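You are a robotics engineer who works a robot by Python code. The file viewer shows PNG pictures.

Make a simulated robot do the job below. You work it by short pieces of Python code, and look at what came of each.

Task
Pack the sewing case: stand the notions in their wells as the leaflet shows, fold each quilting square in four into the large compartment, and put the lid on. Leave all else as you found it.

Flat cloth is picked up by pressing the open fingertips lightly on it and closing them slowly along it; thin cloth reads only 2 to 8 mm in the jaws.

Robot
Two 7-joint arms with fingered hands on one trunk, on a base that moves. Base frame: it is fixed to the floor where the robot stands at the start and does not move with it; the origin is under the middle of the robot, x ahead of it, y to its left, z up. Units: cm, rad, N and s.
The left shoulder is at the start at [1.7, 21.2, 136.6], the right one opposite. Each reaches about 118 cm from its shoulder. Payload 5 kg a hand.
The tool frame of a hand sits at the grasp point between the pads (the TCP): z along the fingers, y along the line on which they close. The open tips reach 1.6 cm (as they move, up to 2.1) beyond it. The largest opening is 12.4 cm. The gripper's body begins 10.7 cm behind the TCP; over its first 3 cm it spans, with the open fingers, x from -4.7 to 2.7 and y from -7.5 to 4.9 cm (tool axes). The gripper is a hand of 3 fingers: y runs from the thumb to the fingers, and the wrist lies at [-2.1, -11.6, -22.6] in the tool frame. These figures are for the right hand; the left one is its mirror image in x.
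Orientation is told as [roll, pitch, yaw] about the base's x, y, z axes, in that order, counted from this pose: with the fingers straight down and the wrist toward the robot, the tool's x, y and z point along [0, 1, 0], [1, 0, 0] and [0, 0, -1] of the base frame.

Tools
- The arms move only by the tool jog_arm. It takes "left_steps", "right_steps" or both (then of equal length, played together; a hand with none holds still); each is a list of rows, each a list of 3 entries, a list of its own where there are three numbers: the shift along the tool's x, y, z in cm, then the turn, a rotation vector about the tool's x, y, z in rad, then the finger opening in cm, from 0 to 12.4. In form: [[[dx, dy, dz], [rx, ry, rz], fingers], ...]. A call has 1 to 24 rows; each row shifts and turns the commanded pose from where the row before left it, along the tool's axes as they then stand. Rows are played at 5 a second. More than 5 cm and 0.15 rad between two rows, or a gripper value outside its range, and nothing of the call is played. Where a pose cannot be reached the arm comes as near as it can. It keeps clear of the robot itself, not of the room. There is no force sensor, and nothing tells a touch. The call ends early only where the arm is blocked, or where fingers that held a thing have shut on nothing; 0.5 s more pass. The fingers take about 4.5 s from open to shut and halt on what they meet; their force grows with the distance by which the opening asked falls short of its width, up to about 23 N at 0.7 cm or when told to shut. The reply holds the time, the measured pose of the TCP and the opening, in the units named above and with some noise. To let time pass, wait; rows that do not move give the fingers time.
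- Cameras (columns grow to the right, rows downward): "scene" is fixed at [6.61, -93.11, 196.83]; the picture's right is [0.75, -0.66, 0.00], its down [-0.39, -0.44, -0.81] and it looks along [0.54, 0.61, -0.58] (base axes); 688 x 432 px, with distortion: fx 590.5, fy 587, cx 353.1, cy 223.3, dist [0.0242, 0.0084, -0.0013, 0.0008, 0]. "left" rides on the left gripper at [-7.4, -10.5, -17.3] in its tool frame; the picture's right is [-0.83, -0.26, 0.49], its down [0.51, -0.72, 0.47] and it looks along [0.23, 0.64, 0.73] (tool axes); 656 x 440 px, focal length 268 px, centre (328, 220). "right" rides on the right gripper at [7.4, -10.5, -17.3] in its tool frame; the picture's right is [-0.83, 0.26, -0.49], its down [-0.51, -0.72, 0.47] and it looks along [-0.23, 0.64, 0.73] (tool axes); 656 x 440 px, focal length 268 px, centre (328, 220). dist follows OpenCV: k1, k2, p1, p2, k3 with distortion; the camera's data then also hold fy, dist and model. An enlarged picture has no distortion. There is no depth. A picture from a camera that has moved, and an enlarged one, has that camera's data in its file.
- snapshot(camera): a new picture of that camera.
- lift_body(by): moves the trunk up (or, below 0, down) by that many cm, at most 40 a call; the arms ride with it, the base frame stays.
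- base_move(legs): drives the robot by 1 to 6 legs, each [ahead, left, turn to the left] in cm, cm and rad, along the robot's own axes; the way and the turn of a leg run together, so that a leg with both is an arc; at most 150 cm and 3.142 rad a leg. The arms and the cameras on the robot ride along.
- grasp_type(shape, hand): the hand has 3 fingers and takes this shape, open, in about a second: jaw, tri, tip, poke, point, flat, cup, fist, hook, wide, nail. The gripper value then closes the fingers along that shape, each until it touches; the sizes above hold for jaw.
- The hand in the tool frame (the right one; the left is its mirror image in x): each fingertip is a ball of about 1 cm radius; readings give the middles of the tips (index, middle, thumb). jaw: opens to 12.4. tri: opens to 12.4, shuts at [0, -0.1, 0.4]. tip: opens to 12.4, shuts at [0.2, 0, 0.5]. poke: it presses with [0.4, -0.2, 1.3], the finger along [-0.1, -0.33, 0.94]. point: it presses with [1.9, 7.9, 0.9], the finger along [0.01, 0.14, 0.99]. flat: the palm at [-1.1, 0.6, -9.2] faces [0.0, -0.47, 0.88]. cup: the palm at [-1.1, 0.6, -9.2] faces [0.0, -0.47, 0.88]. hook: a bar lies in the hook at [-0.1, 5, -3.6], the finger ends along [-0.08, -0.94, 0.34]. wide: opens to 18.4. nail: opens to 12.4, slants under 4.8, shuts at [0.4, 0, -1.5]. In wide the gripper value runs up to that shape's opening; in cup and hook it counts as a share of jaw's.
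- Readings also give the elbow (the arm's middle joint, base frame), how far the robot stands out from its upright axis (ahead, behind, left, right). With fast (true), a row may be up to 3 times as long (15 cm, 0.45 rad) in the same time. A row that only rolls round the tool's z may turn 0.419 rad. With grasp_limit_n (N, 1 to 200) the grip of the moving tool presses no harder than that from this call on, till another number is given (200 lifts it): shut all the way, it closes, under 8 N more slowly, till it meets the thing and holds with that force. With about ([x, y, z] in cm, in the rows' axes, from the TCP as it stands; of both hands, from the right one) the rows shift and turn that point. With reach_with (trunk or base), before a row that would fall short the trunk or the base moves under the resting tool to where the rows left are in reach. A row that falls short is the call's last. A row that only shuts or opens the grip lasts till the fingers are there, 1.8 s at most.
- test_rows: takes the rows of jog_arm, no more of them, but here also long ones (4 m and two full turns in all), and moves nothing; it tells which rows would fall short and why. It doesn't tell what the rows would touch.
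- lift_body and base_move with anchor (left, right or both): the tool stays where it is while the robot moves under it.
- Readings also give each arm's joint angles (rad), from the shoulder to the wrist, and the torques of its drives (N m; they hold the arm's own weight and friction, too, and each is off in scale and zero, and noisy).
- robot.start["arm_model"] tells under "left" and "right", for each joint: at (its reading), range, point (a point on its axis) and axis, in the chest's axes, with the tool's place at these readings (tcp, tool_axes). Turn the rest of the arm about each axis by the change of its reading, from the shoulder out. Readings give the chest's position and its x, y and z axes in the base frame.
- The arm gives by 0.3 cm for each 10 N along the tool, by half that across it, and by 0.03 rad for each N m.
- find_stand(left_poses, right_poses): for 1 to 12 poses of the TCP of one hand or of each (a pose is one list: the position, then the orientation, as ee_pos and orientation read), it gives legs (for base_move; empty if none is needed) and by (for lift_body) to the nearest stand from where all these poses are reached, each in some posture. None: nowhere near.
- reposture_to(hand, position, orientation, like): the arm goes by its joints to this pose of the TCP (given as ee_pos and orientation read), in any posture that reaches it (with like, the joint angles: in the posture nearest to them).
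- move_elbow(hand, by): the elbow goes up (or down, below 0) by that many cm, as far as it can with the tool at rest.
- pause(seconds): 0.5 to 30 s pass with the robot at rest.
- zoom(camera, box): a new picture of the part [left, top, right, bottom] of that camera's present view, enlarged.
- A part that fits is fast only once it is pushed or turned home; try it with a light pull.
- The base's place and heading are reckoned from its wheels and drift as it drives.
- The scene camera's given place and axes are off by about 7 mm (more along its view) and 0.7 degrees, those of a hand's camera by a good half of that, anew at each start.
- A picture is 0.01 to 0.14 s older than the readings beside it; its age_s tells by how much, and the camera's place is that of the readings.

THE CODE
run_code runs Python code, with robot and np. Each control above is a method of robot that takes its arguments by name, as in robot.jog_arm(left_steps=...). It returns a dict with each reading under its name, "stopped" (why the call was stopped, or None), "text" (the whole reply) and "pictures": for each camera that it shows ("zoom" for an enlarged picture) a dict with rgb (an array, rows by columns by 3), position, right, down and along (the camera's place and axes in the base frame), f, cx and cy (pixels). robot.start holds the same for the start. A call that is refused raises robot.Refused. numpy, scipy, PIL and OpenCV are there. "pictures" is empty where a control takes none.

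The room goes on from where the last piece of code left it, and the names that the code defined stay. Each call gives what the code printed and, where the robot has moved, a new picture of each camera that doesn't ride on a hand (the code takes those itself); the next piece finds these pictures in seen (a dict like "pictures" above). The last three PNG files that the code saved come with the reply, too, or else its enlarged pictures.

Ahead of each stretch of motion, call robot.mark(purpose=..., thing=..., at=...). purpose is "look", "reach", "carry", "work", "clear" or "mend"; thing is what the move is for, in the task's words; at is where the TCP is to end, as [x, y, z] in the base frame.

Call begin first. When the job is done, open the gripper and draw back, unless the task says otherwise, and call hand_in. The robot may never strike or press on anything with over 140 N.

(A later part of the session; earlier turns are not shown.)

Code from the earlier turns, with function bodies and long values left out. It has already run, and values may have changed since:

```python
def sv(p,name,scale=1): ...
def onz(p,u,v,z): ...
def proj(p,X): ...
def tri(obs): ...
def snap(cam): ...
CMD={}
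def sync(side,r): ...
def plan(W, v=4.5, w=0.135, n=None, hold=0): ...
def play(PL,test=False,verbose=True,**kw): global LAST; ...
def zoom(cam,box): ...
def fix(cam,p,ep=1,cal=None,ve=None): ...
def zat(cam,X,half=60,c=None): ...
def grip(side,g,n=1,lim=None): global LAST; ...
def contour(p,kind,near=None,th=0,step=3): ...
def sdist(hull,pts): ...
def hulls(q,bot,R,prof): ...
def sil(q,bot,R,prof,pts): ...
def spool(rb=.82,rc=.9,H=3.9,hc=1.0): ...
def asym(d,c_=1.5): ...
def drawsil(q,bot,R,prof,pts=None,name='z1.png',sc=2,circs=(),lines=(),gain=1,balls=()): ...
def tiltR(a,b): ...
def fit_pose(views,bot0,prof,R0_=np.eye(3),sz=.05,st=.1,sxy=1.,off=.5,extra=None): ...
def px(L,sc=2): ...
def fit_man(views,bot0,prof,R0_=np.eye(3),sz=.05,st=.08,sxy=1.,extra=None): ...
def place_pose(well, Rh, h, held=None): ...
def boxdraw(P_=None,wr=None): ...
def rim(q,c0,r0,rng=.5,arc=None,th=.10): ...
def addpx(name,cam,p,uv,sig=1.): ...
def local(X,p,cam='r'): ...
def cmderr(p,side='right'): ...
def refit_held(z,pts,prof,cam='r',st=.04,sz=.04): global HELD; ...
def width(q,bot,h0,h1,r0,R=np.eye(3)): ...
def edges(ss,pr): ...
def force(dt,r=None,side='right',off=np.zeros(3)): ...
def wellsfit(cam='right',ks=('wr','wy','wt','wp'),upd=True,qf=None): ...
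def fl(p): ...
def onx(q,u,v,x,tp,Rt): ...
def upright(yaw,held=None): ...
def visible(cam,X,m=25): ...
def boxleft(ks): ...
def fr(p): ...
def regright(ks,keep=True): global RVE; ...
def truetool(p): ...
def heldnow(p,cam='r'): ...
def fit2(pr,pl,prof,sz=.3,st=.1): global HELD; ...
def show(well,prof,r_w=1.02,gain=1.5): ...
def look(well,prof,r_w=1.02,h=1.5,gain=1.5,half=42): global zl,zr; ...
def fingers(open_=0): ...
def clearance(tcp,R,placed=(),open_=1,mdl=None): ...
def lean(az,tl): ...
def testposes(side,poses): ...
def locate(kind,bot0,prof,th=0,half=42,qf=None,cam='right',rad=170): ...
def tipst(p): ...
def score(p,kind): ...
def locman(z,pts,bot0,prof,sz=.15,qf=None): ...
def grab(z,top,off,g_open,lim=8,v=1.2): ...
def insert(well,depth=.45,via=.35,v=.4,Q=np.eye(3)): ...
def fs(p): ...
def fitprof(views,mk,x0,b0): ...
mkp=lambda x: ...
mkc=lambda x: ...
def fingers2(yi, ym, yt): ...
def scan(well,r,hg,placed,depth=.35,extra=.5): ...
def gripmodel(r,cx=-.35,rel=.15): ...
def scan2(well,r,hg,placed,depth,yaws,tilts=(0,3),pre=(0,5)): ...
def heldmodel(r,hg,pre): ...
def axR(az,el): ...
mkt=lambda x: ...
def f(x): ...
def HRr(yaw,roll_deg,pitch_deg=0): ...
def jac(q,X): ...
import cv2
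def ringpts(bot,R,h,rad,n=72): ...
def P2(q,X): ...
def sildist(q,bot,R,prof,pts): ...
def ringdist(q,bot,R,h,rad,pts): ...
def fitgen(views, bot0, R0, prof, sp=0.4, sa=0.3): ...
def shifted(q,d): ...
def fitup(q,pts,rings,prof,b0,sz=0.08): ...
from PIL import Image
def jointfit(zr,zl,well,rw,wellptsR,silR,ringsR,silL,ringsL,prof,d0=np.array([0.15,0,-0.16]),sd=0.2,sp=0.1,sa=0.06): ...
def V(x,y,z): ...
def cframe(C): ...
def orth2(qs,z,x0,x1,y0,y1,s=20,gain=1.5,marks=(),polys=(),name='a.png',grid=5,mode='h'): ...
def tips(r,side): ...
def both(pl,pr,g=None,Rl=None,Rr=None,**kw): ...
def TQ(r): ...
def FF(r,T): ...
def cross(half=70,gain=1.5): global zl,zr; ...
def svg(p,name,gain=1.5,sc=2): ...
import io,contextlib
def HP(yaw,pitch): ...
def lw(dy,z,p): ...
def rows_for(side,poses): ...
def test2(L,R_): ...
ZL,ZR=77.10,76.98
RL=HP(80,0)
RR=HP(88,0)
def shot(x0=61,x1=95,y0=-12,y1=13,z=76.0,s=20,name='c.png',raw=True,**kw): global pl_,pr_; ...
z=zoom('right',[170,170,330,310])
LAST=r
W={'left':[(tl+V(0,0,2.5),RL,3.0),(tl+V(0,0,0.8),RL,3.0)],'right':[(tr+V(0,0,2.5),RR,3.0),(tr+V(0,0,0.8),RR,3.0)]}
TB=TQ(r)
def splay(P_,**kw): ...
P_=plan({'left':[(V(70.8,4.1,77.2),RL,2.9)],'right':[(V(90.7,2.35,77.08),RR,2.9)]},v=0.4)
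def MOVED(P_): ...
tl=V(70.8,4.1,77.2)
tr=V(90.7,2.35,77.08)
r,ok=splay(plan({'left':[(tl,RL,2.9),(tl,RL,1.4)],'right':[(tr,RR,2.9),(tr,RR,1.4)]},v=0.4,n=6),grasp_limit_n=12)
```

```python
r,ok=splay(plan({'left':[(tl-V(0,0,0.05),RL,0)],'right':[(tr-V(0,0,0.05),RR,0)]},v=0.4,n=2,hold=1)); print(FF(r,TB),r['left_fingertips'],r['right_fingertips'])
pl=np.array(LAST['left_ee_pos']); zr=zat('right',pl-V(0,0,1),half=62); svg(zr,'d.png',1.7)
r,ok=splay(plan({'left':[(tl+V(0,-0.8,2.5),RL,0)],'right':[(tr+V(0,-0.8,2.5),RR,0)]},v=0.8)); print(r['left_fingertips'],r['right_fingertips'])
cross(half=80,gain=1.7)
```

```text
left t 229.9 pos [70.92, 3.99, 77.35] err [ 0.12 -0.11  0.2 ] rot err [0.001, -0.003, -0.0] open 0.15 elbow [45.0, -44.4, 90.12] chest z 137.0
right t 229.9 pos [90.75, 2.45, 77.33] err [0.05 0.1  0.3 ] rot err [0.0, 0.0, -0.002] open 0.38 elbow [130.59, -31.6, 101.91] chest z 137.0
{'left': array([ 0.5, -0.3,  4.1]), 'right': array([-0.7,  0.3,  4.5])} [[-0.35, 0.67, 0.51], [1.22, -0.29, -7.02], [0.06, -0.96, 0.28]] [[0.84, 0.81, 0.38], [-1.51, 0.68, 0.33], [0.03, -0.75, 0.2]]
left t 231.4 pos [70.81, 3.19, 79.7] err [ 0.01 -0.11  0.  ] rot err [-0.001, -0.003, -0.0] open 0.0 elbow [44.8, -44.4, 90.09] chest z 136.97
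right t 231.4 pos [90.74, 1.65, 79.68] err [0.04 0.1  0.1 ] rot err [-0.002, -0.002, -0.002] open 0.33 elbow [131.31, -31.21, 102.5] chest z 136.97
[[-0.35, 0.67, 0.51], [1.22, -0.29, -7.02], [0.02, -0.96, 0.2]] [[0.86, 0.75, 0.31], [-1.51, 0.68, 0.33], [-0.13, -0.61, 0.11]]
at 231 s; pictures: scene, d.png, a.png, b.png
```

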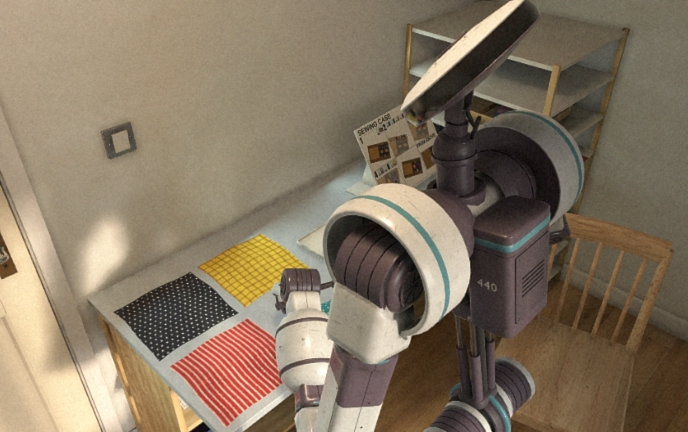

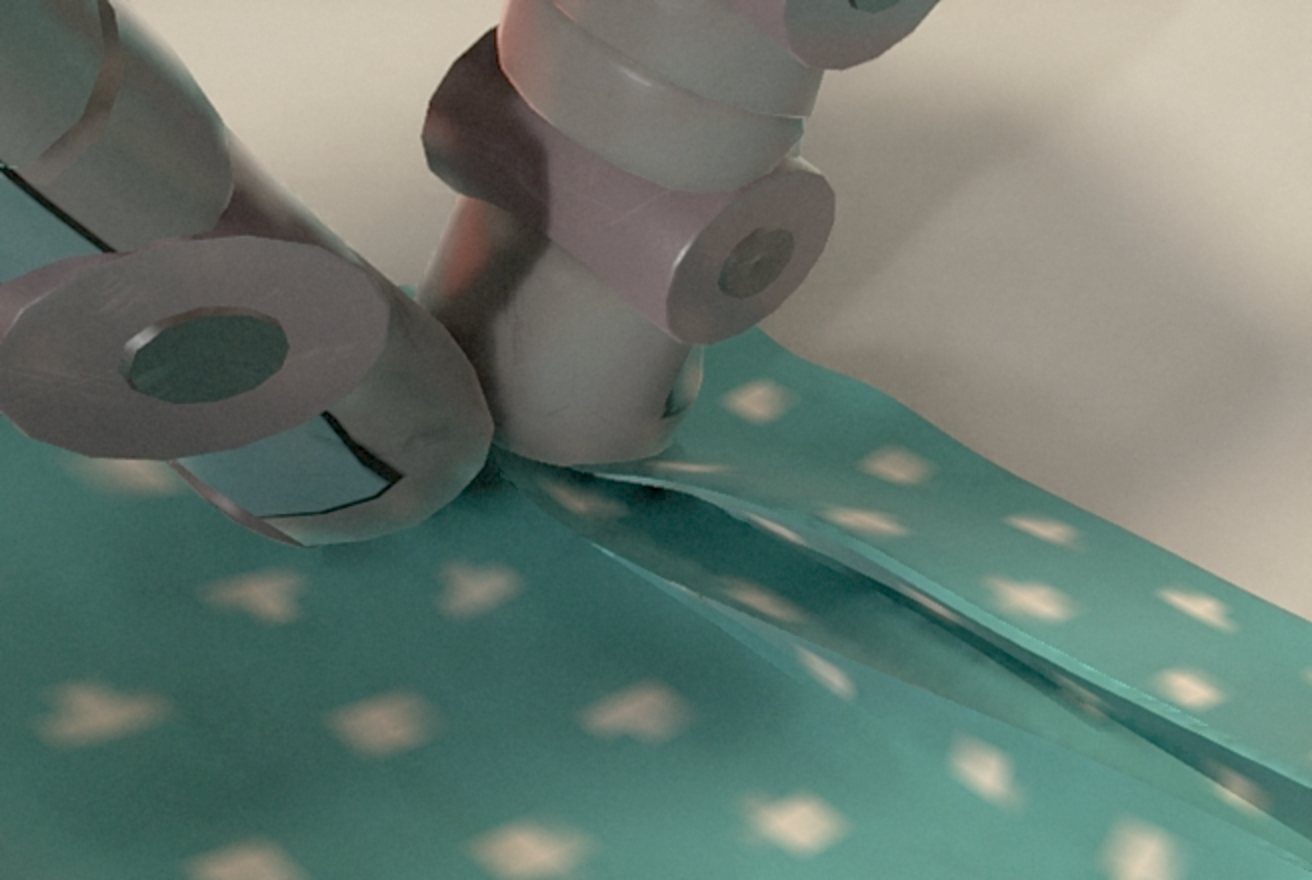

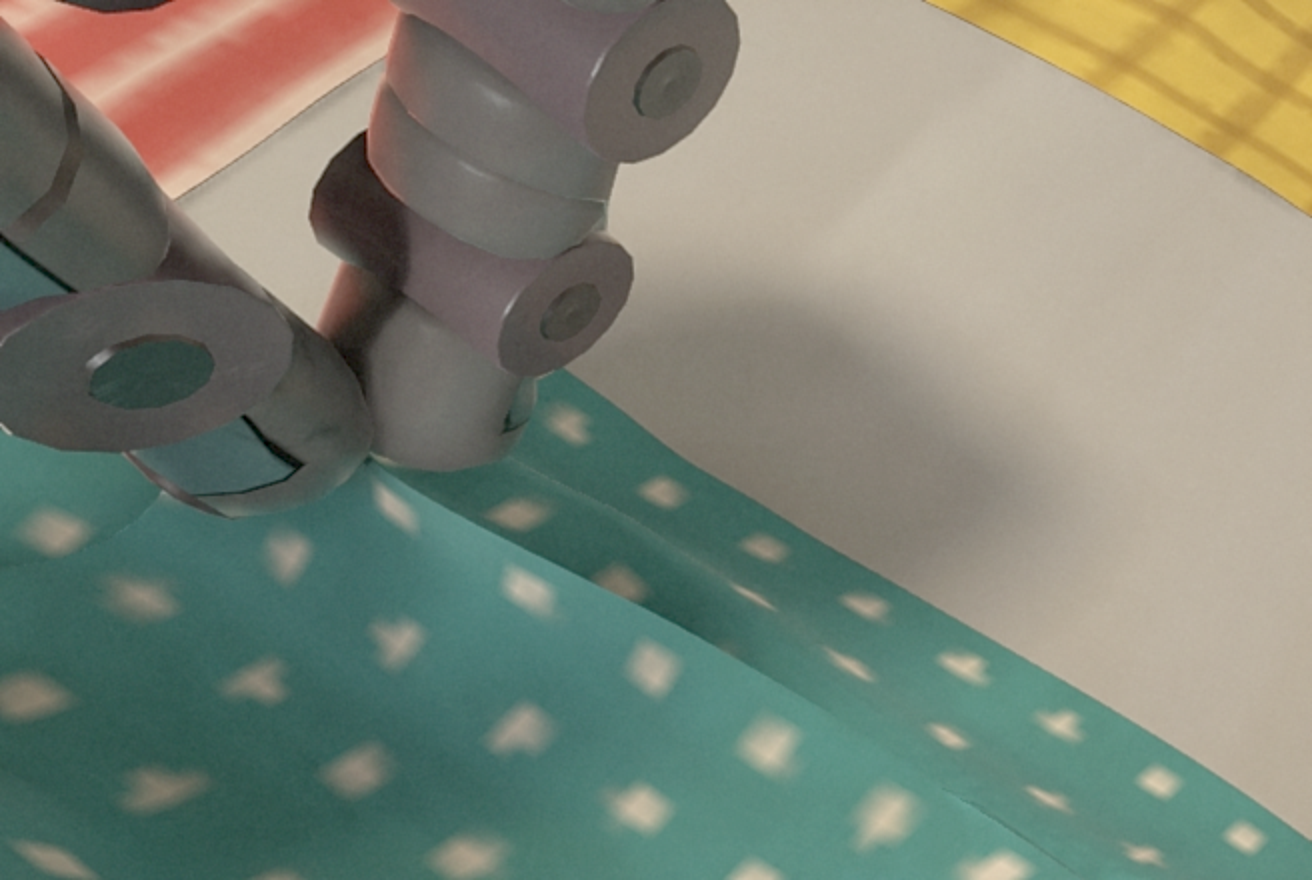

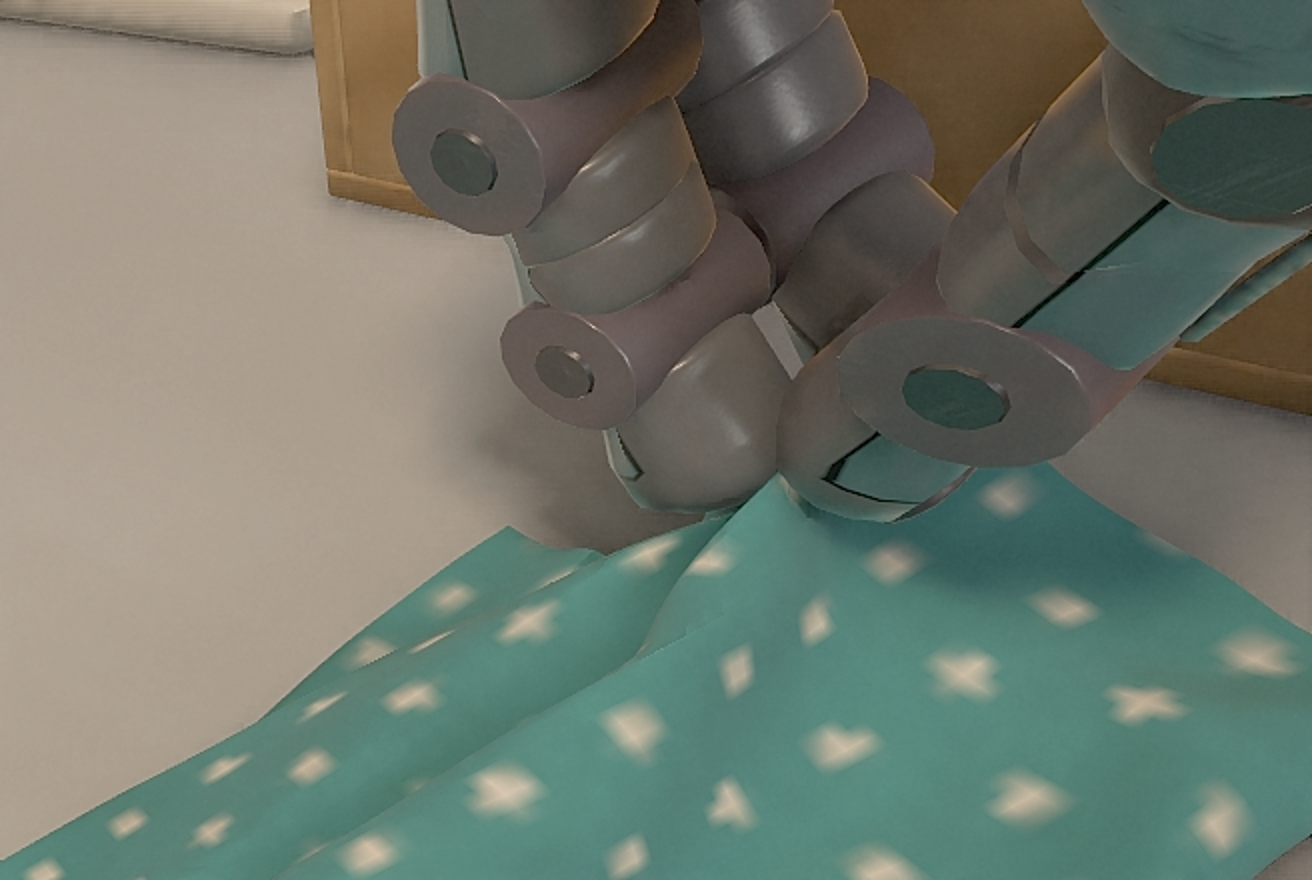

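```python
shot(58,100,-14,16,75.9,20)
print(CMD)
```

```text
{'left': [array([70.8,  3.3, 79.7]), array([[-0.98,  0.17,  0.  ],
       [ 0.17,  0.98,  0.  ],
       [ 0.  ,  0.  , -1.  ]]), 0.0], 'right': [array([90.7 ,  1.55, 79.58]), array([[-1.  ,  0.03,  0.  ],
       [ 0.03,  1.  ,  0.  ],
       [ 0.  ,  0.  , -1.  ]]), 0.0]}
at 231 s; pictures: a.png, b.png, c.png
```

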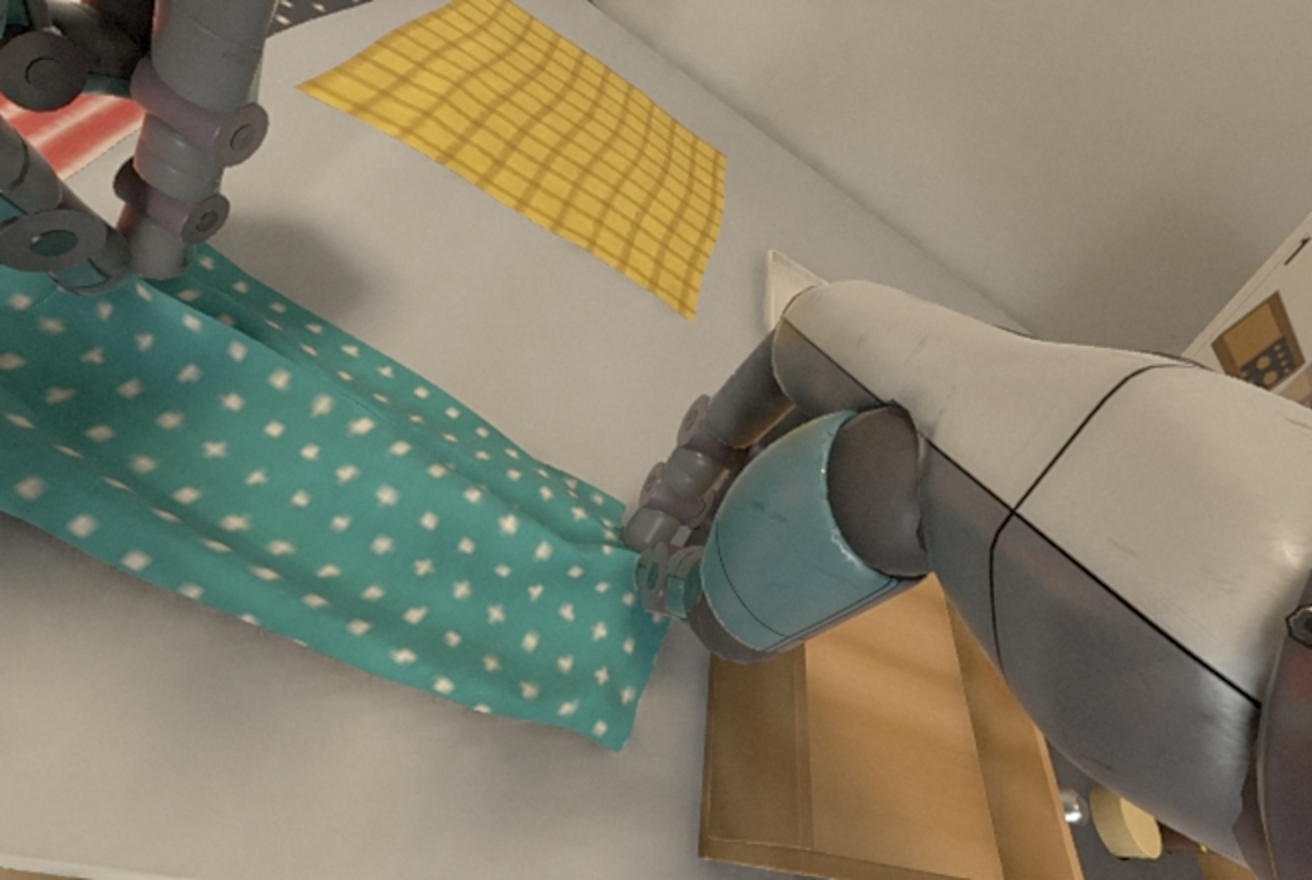

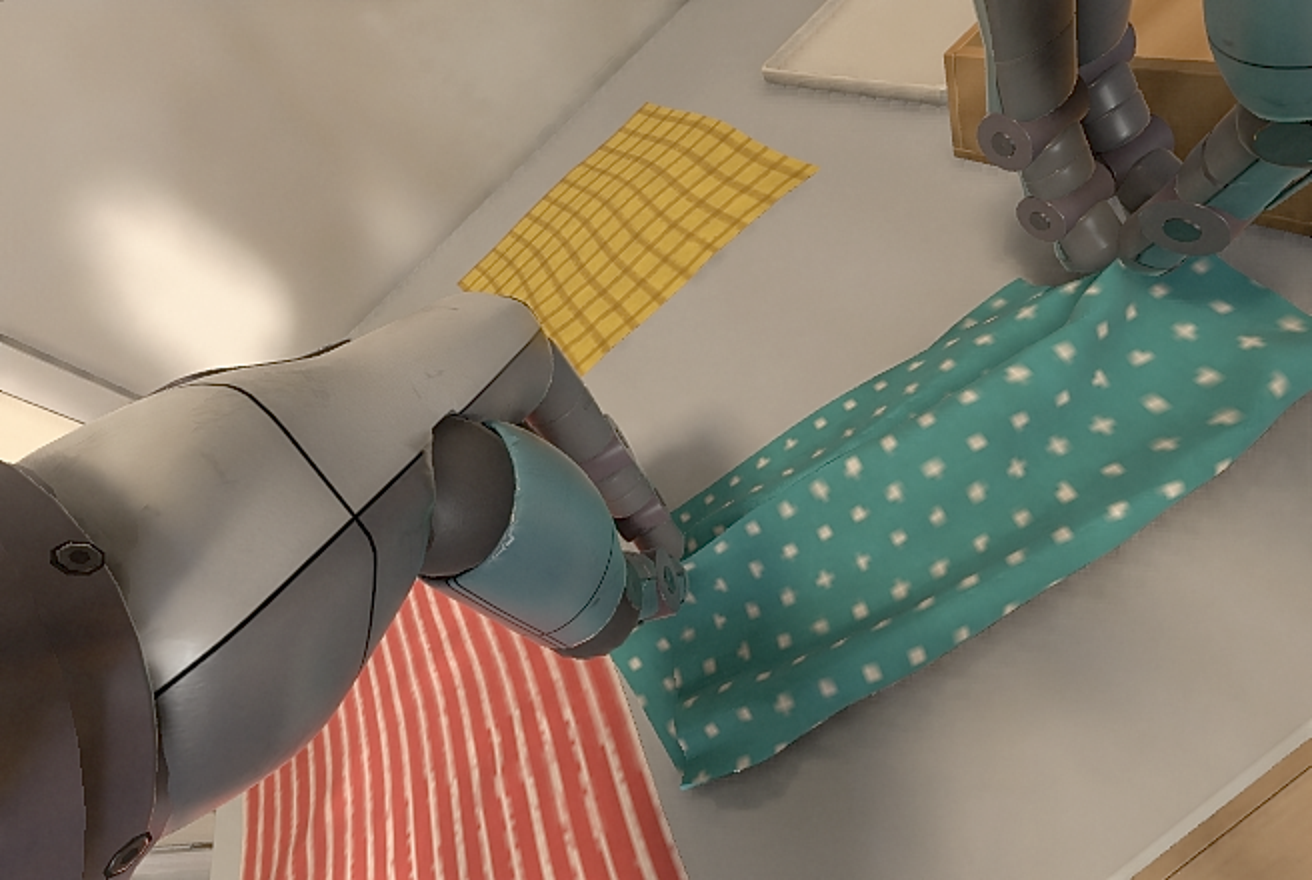

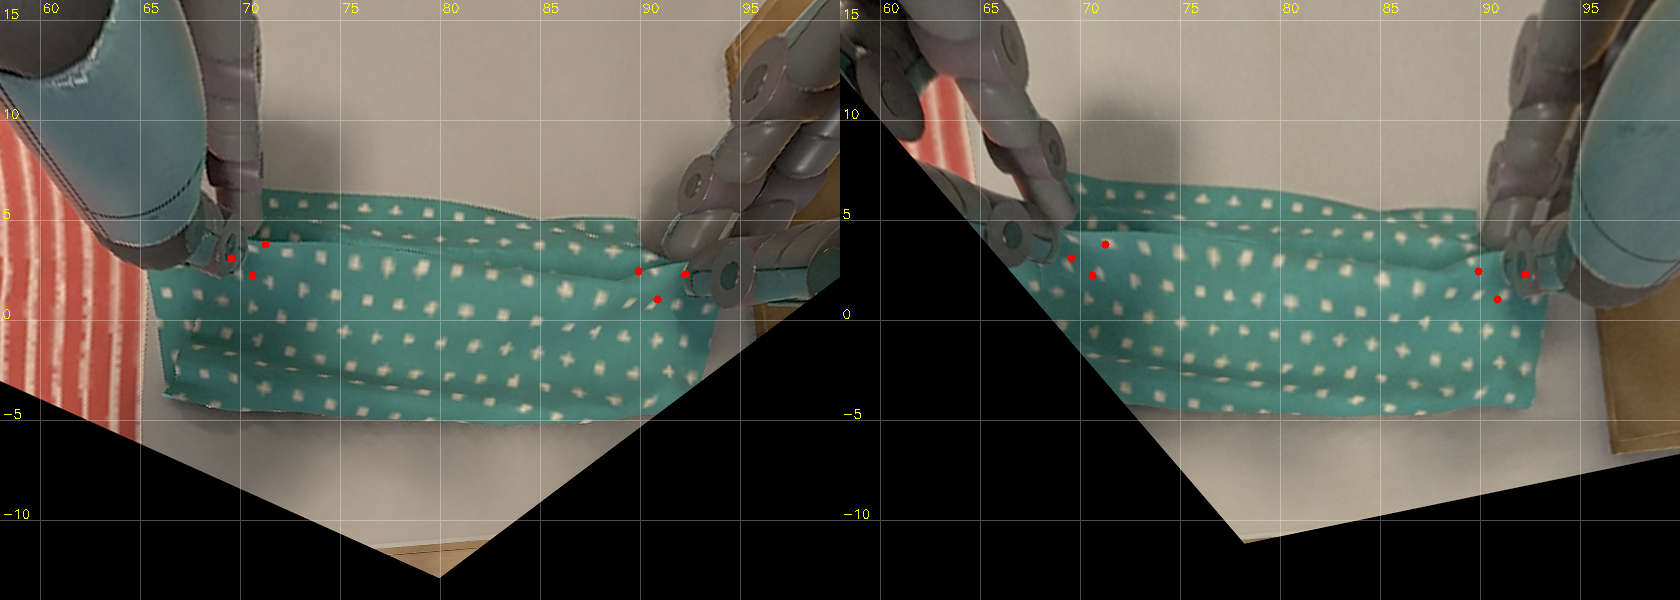

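```python
RL=HP(89,0); RR=HP(97,0)
robot.mark(purpose='mend',thing='teal quilting square',at=[68.8,8.2,97.0])
P_=plan({'left':[(V(70.3,3.6,86),HP(83,0),0),(V(68.8,8.2,97),RL,0)],'right':[(V(90.3,3.4,86),HP(91,0),0),(V(88.75,9.85,97),RR,0)]},v=2.0)
r,ok=splay(P_)
print(r['t'],r['left_opening'],r['right_opening'])
shot(58,100,-14,20,75.9,20)
ps=snap('scene')
zs=zat('scene',V(78,9,86),half=60); sv(zs,'c.png')
```

```text
left t 234.7 pos [68.95, 8.13, 96.83] err [ 0.15 -0.07 -0.17] rot err [-0.002, 0.0, -0.003] open 0.0 elbow [46.41, -31.4, 91.69] chest z 136.99
right t 234.7 pos [88.81, 9.91, 97.08] err [0.06 0.06 0.08] rot err [-0.004, -0.002, -0.002] open 0.33 elbow [130.0, -20.3, 106.39] chest z 136.99
234.7 0.0 0.33
at 236 s; pictures: scene, a.png, b.png, c.png
```

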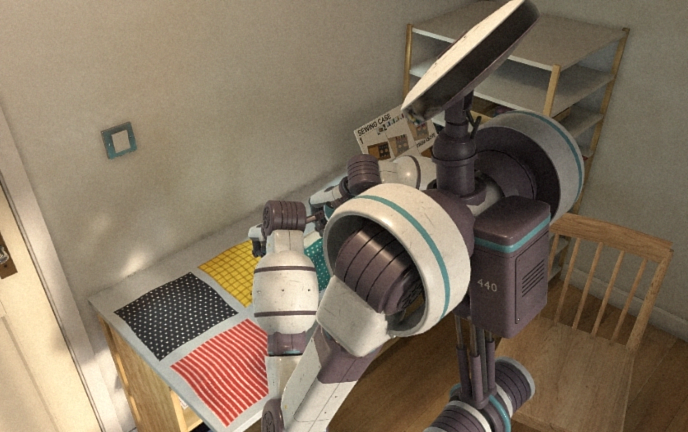

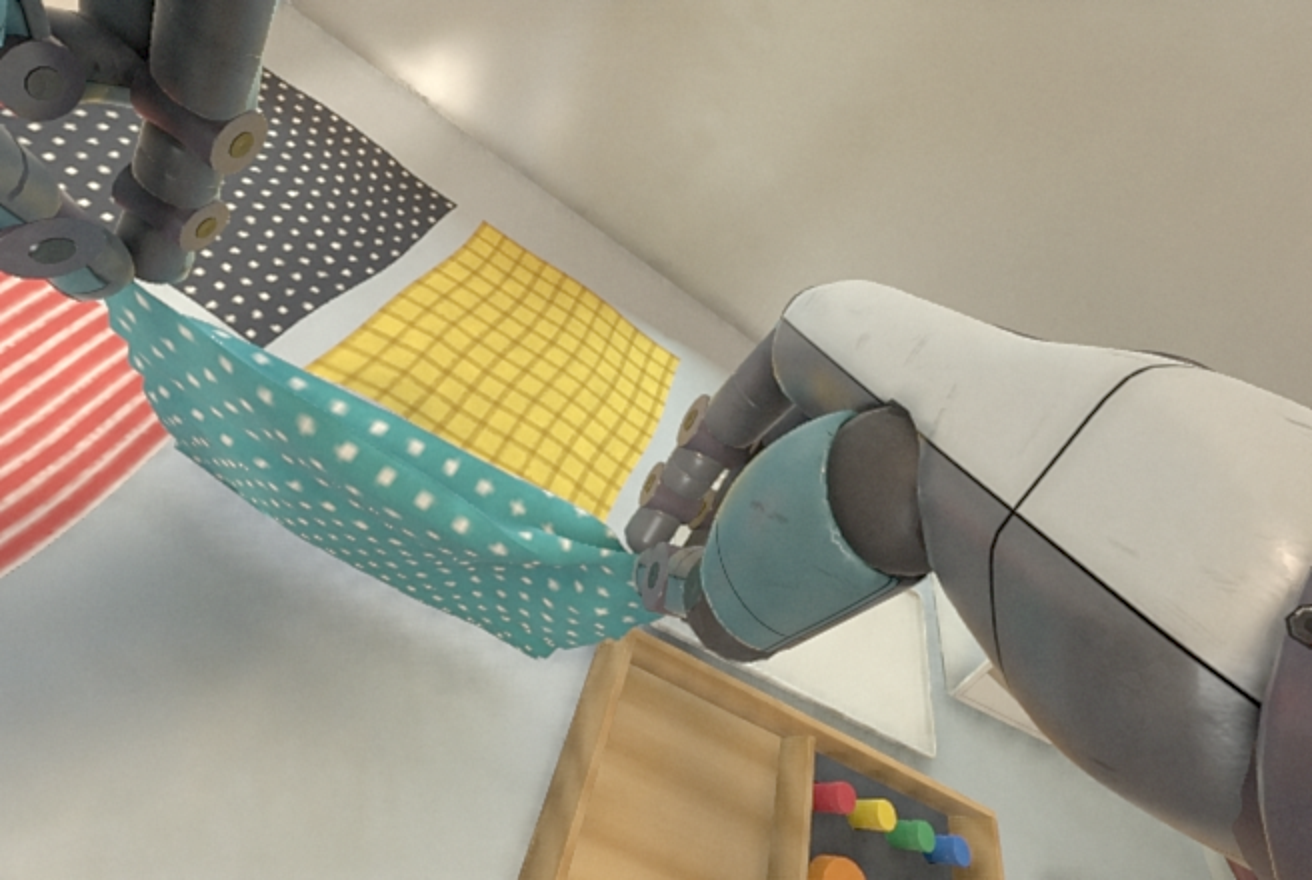

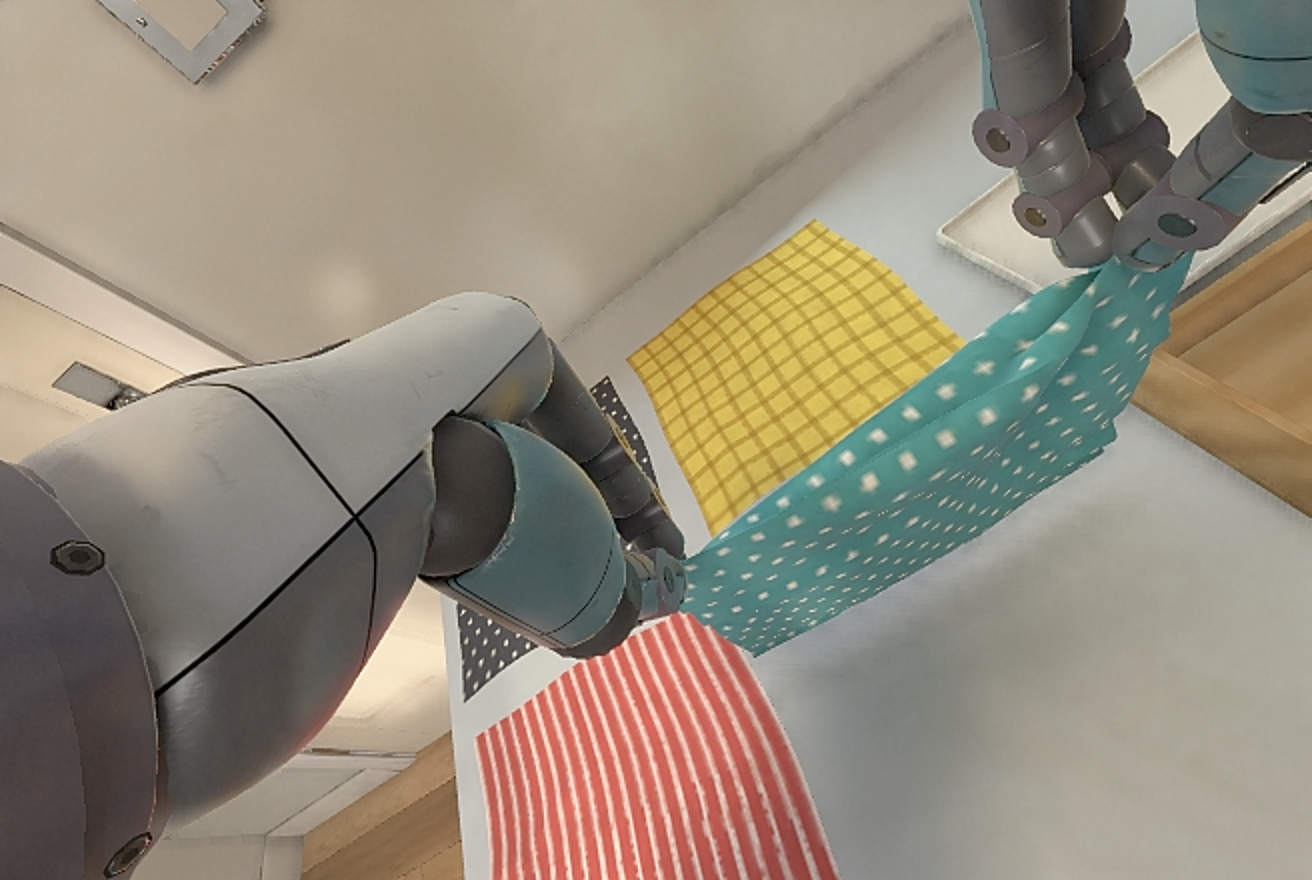

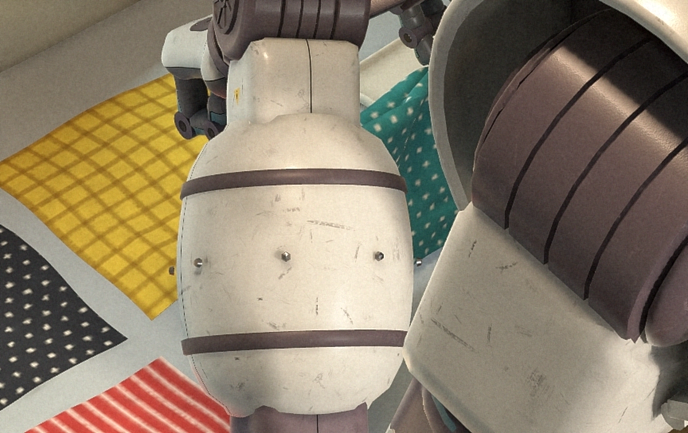

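```python
zr1=zat('right',V(66,7,77),half=45); zl1=zat('left',V(66,7,77),half=45)
zr2=zat('right',V(91,9,77),half=45); zl2=zat('left',V(91,9,77),half=45)
def mos(ps,name,gain=1.3,cols=2):
    ims=[(255*(p['rgb']/255.)**(1/gain)).astype(np.uint8) for p in ps]
    rows=[np.hstack(ims[i:i+cols]) for i in range(0,len(ims),cols)]
    Image.fromarray(np.vstack(rows)).save(name)
mos([zl1,zr1,zl2,zr2],'a.png')
z3=zat('right',V(69,8,92),half=70); z4=zat('left',V(89,10,92),half=70)
mos([z3,z4],'b.png')
print(zr1['rgb'].shape)
```

```text
(440, 656, 3)
at 236 s; pictures: a.png, b.png
```

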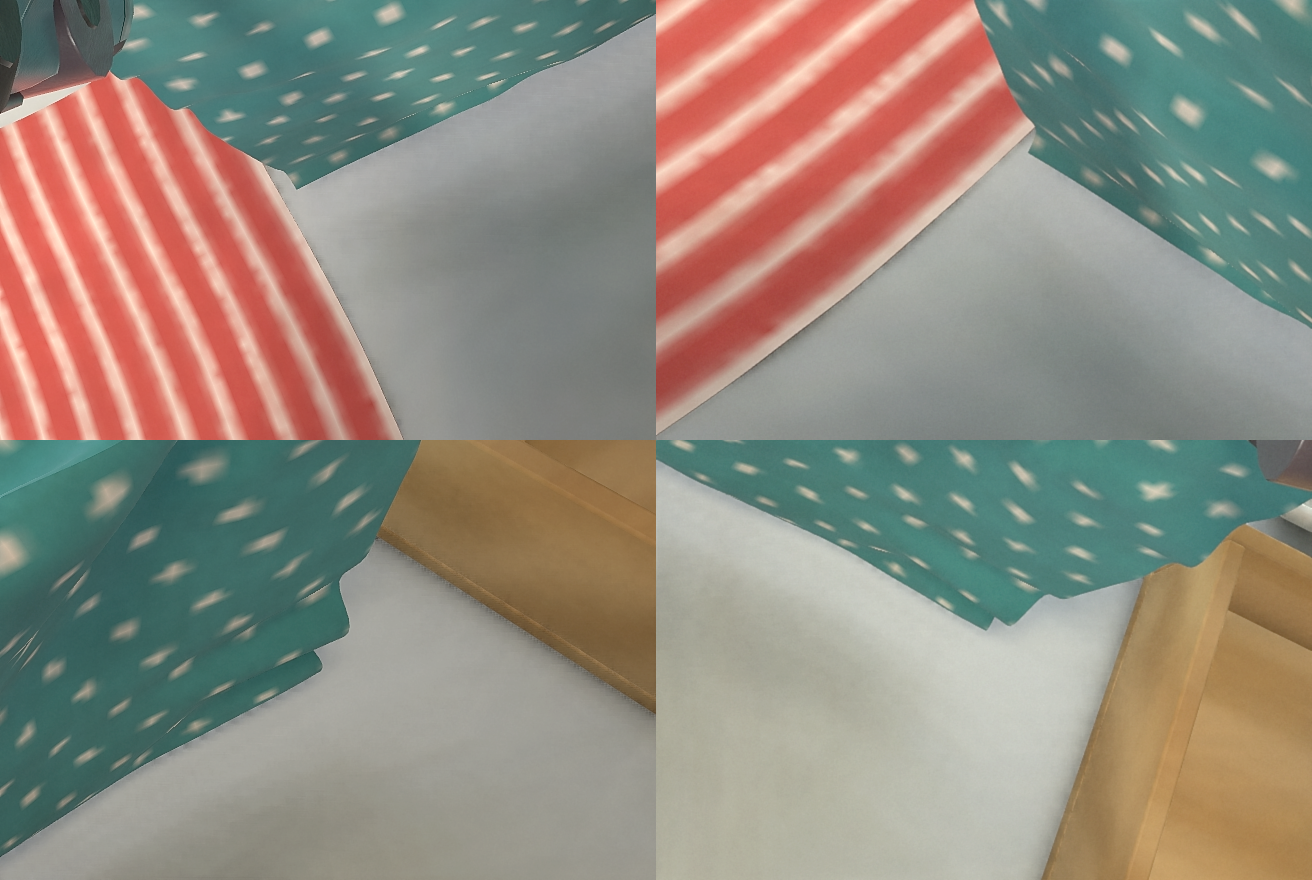

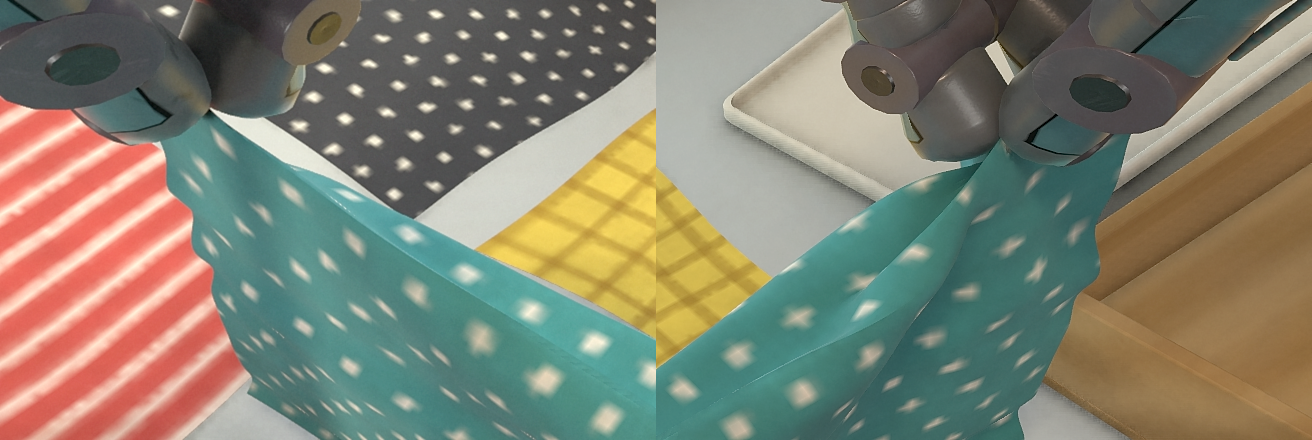

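```python
L1,R1,L2,R2=fix('l',zl1),fix('r',zr1),fix('l',zl2),fix('r',zr2)
print(tri([(L1,297,188),(R1,1028-656,152)]))
print(tri([(L2,321,670-440),(R2,986-656,630-440)]))
print(tri([(L2,348,632-440),(R2,1011-656,626-440)]))
print(tri([(L2,341,577-440),(R2,1045-656,595-440)]))
print(onz(L1,297,188,75.9),onz(R1,1028-656,152,75.9))
```

```text
(array([65.72,  8.23, 77.82]), [0.25, 0.25])
(array([90.4 ,  9.03, 77.86]), [0.33, 0.33])
(array([90.35,  8.68, 80.45]), [0.32, 0.32])
(array([90.28,  9.12, 82.38]), [0.31, 0.31])
[65.25  8.53 75.9 ] [64.76  8.99 75.9 ]
at 236 s; pictures: none, as the robot has not moved
```

```python
def vplane(qs,p0,p1,ext,z0,z1,s=25,gain=1.4,name='a.png'):
    p0=np.array(p0[:2],float);p1=np.array(p1[:2],float);u=(p1-p0)/np.linalg.norm(p1-p0);L=np.linalg.norm(p1-p0)
    a=np.arange(-ext,L+ext,1/s); zs=np.arange(z1,z0,-1/s)
    A,Z=np.meshgrid(a,zs); P=np.stack([p0[0]+u[0]*A.ravel(),p0[1]+u[1]*A.ravel(),Z.ravel()],1)
    ims=[]
    for q in qs:
        uv=np.array(proj(q,P)).reshape(A.shape+(2,)).astype(np.float32)
        im=cv2.remap(np.ascontiguousarray(q['rgb']),uv[...,0],uv[...,1],cv2.INTER_CUBIC)
        im=(255*(im/255.)**(1/gain)).astype(np.uint8)
        for gz in np.arange(np.ceil(z0/5)*5,z1,5):
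            cv2.line(im,(0,int((z1-gz)*s)),(im.shape[1],int((z1-gz)*s)),(255,255,255),1); cv2.putText(im,'%g'%gz,(2,int((z1-gz)*s)-2),0,0.45,(255,255,0),1)
        ims.append(im)
    Image.fromarray(np.hstack(ims)).save(name)
zr=zat('right',V(78,9,87),half=140); zl=zat('left',V(79,9,87),half=140)
vplane([fix('l',zl),fix('r',zr)],(68.9,8.0),(88.8,9.6),6,74,99)
mos([zl,zr],'b.png')
```

```text
at 236 s; pictures: a.png, b.png
```

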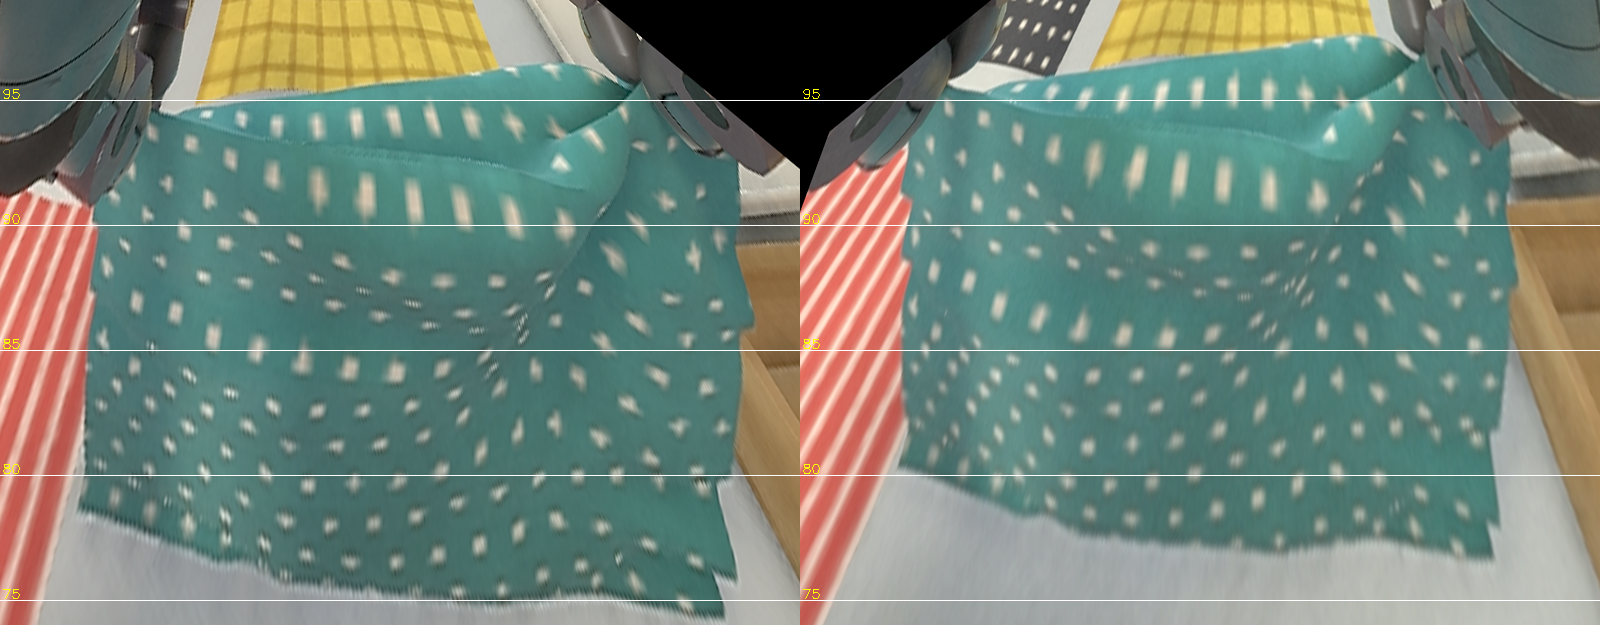

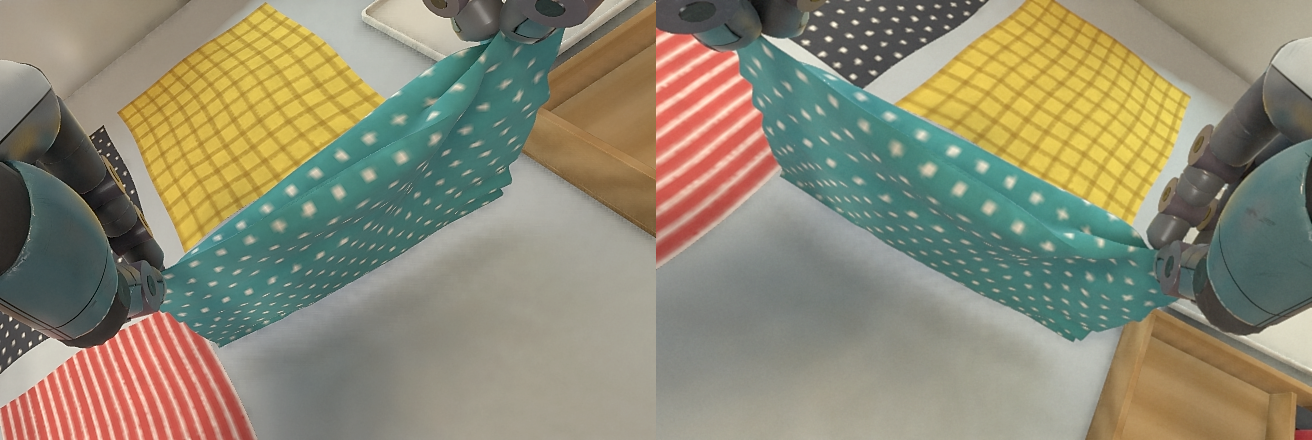

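```python
th=np.radians(4.7); U=V(np.cos(th),np.sin(th),0); N=V(-np.sin(th),np.cos(th),0)
M0=V(78.75,9.0,0); hw=10.35
def pair(s,z,hw_=None,a=0):
    h=hw if hw_ is None else hw_
    c=M0+N*s+U*a+V(0,0,z); return c-U*h,c+U*h
def wps2(lst,yl=89,yr=97):
    W={'left':[],'right':[]}
    for s,z,pit,g in lst:
        l,r_=pair(s,z); W['left'].append((l,HP(yl,pit),g)); W['right'].append((r_,HP(yr,pit),g))
    return W
W=wps2([(0.0,95.3,0,0),(-3.0,92.7,0,0),(-13.3,82.6,0,0)])
robot.mark(purpose='mend',thing='teal quilting square',at=list(W['left'][-1][0]))
r,ok=splay(plan(W,v=1.4))
shot(58,100,-14,20,75.9,20)
```

```text
left t 240.4 pos [69.64, -5.16, 82.56] err [ 0.12 -0.06 -0.04] rot err [-0.003, -0.003, -0.001] open 0.0 elbow [42.21, -50.42, 91.3] chest z 137.0
right t 240.4 pos [90.17, -3.36, 82.82] err [0.02 0.05 0.22] rot err [-0.004, -0.003, -0.002] open 0.33 elbow [133.99, -32.7, 104.9] chest z 137.0
at 240 s; pictures: scene, a.png, b.png, c.png
```

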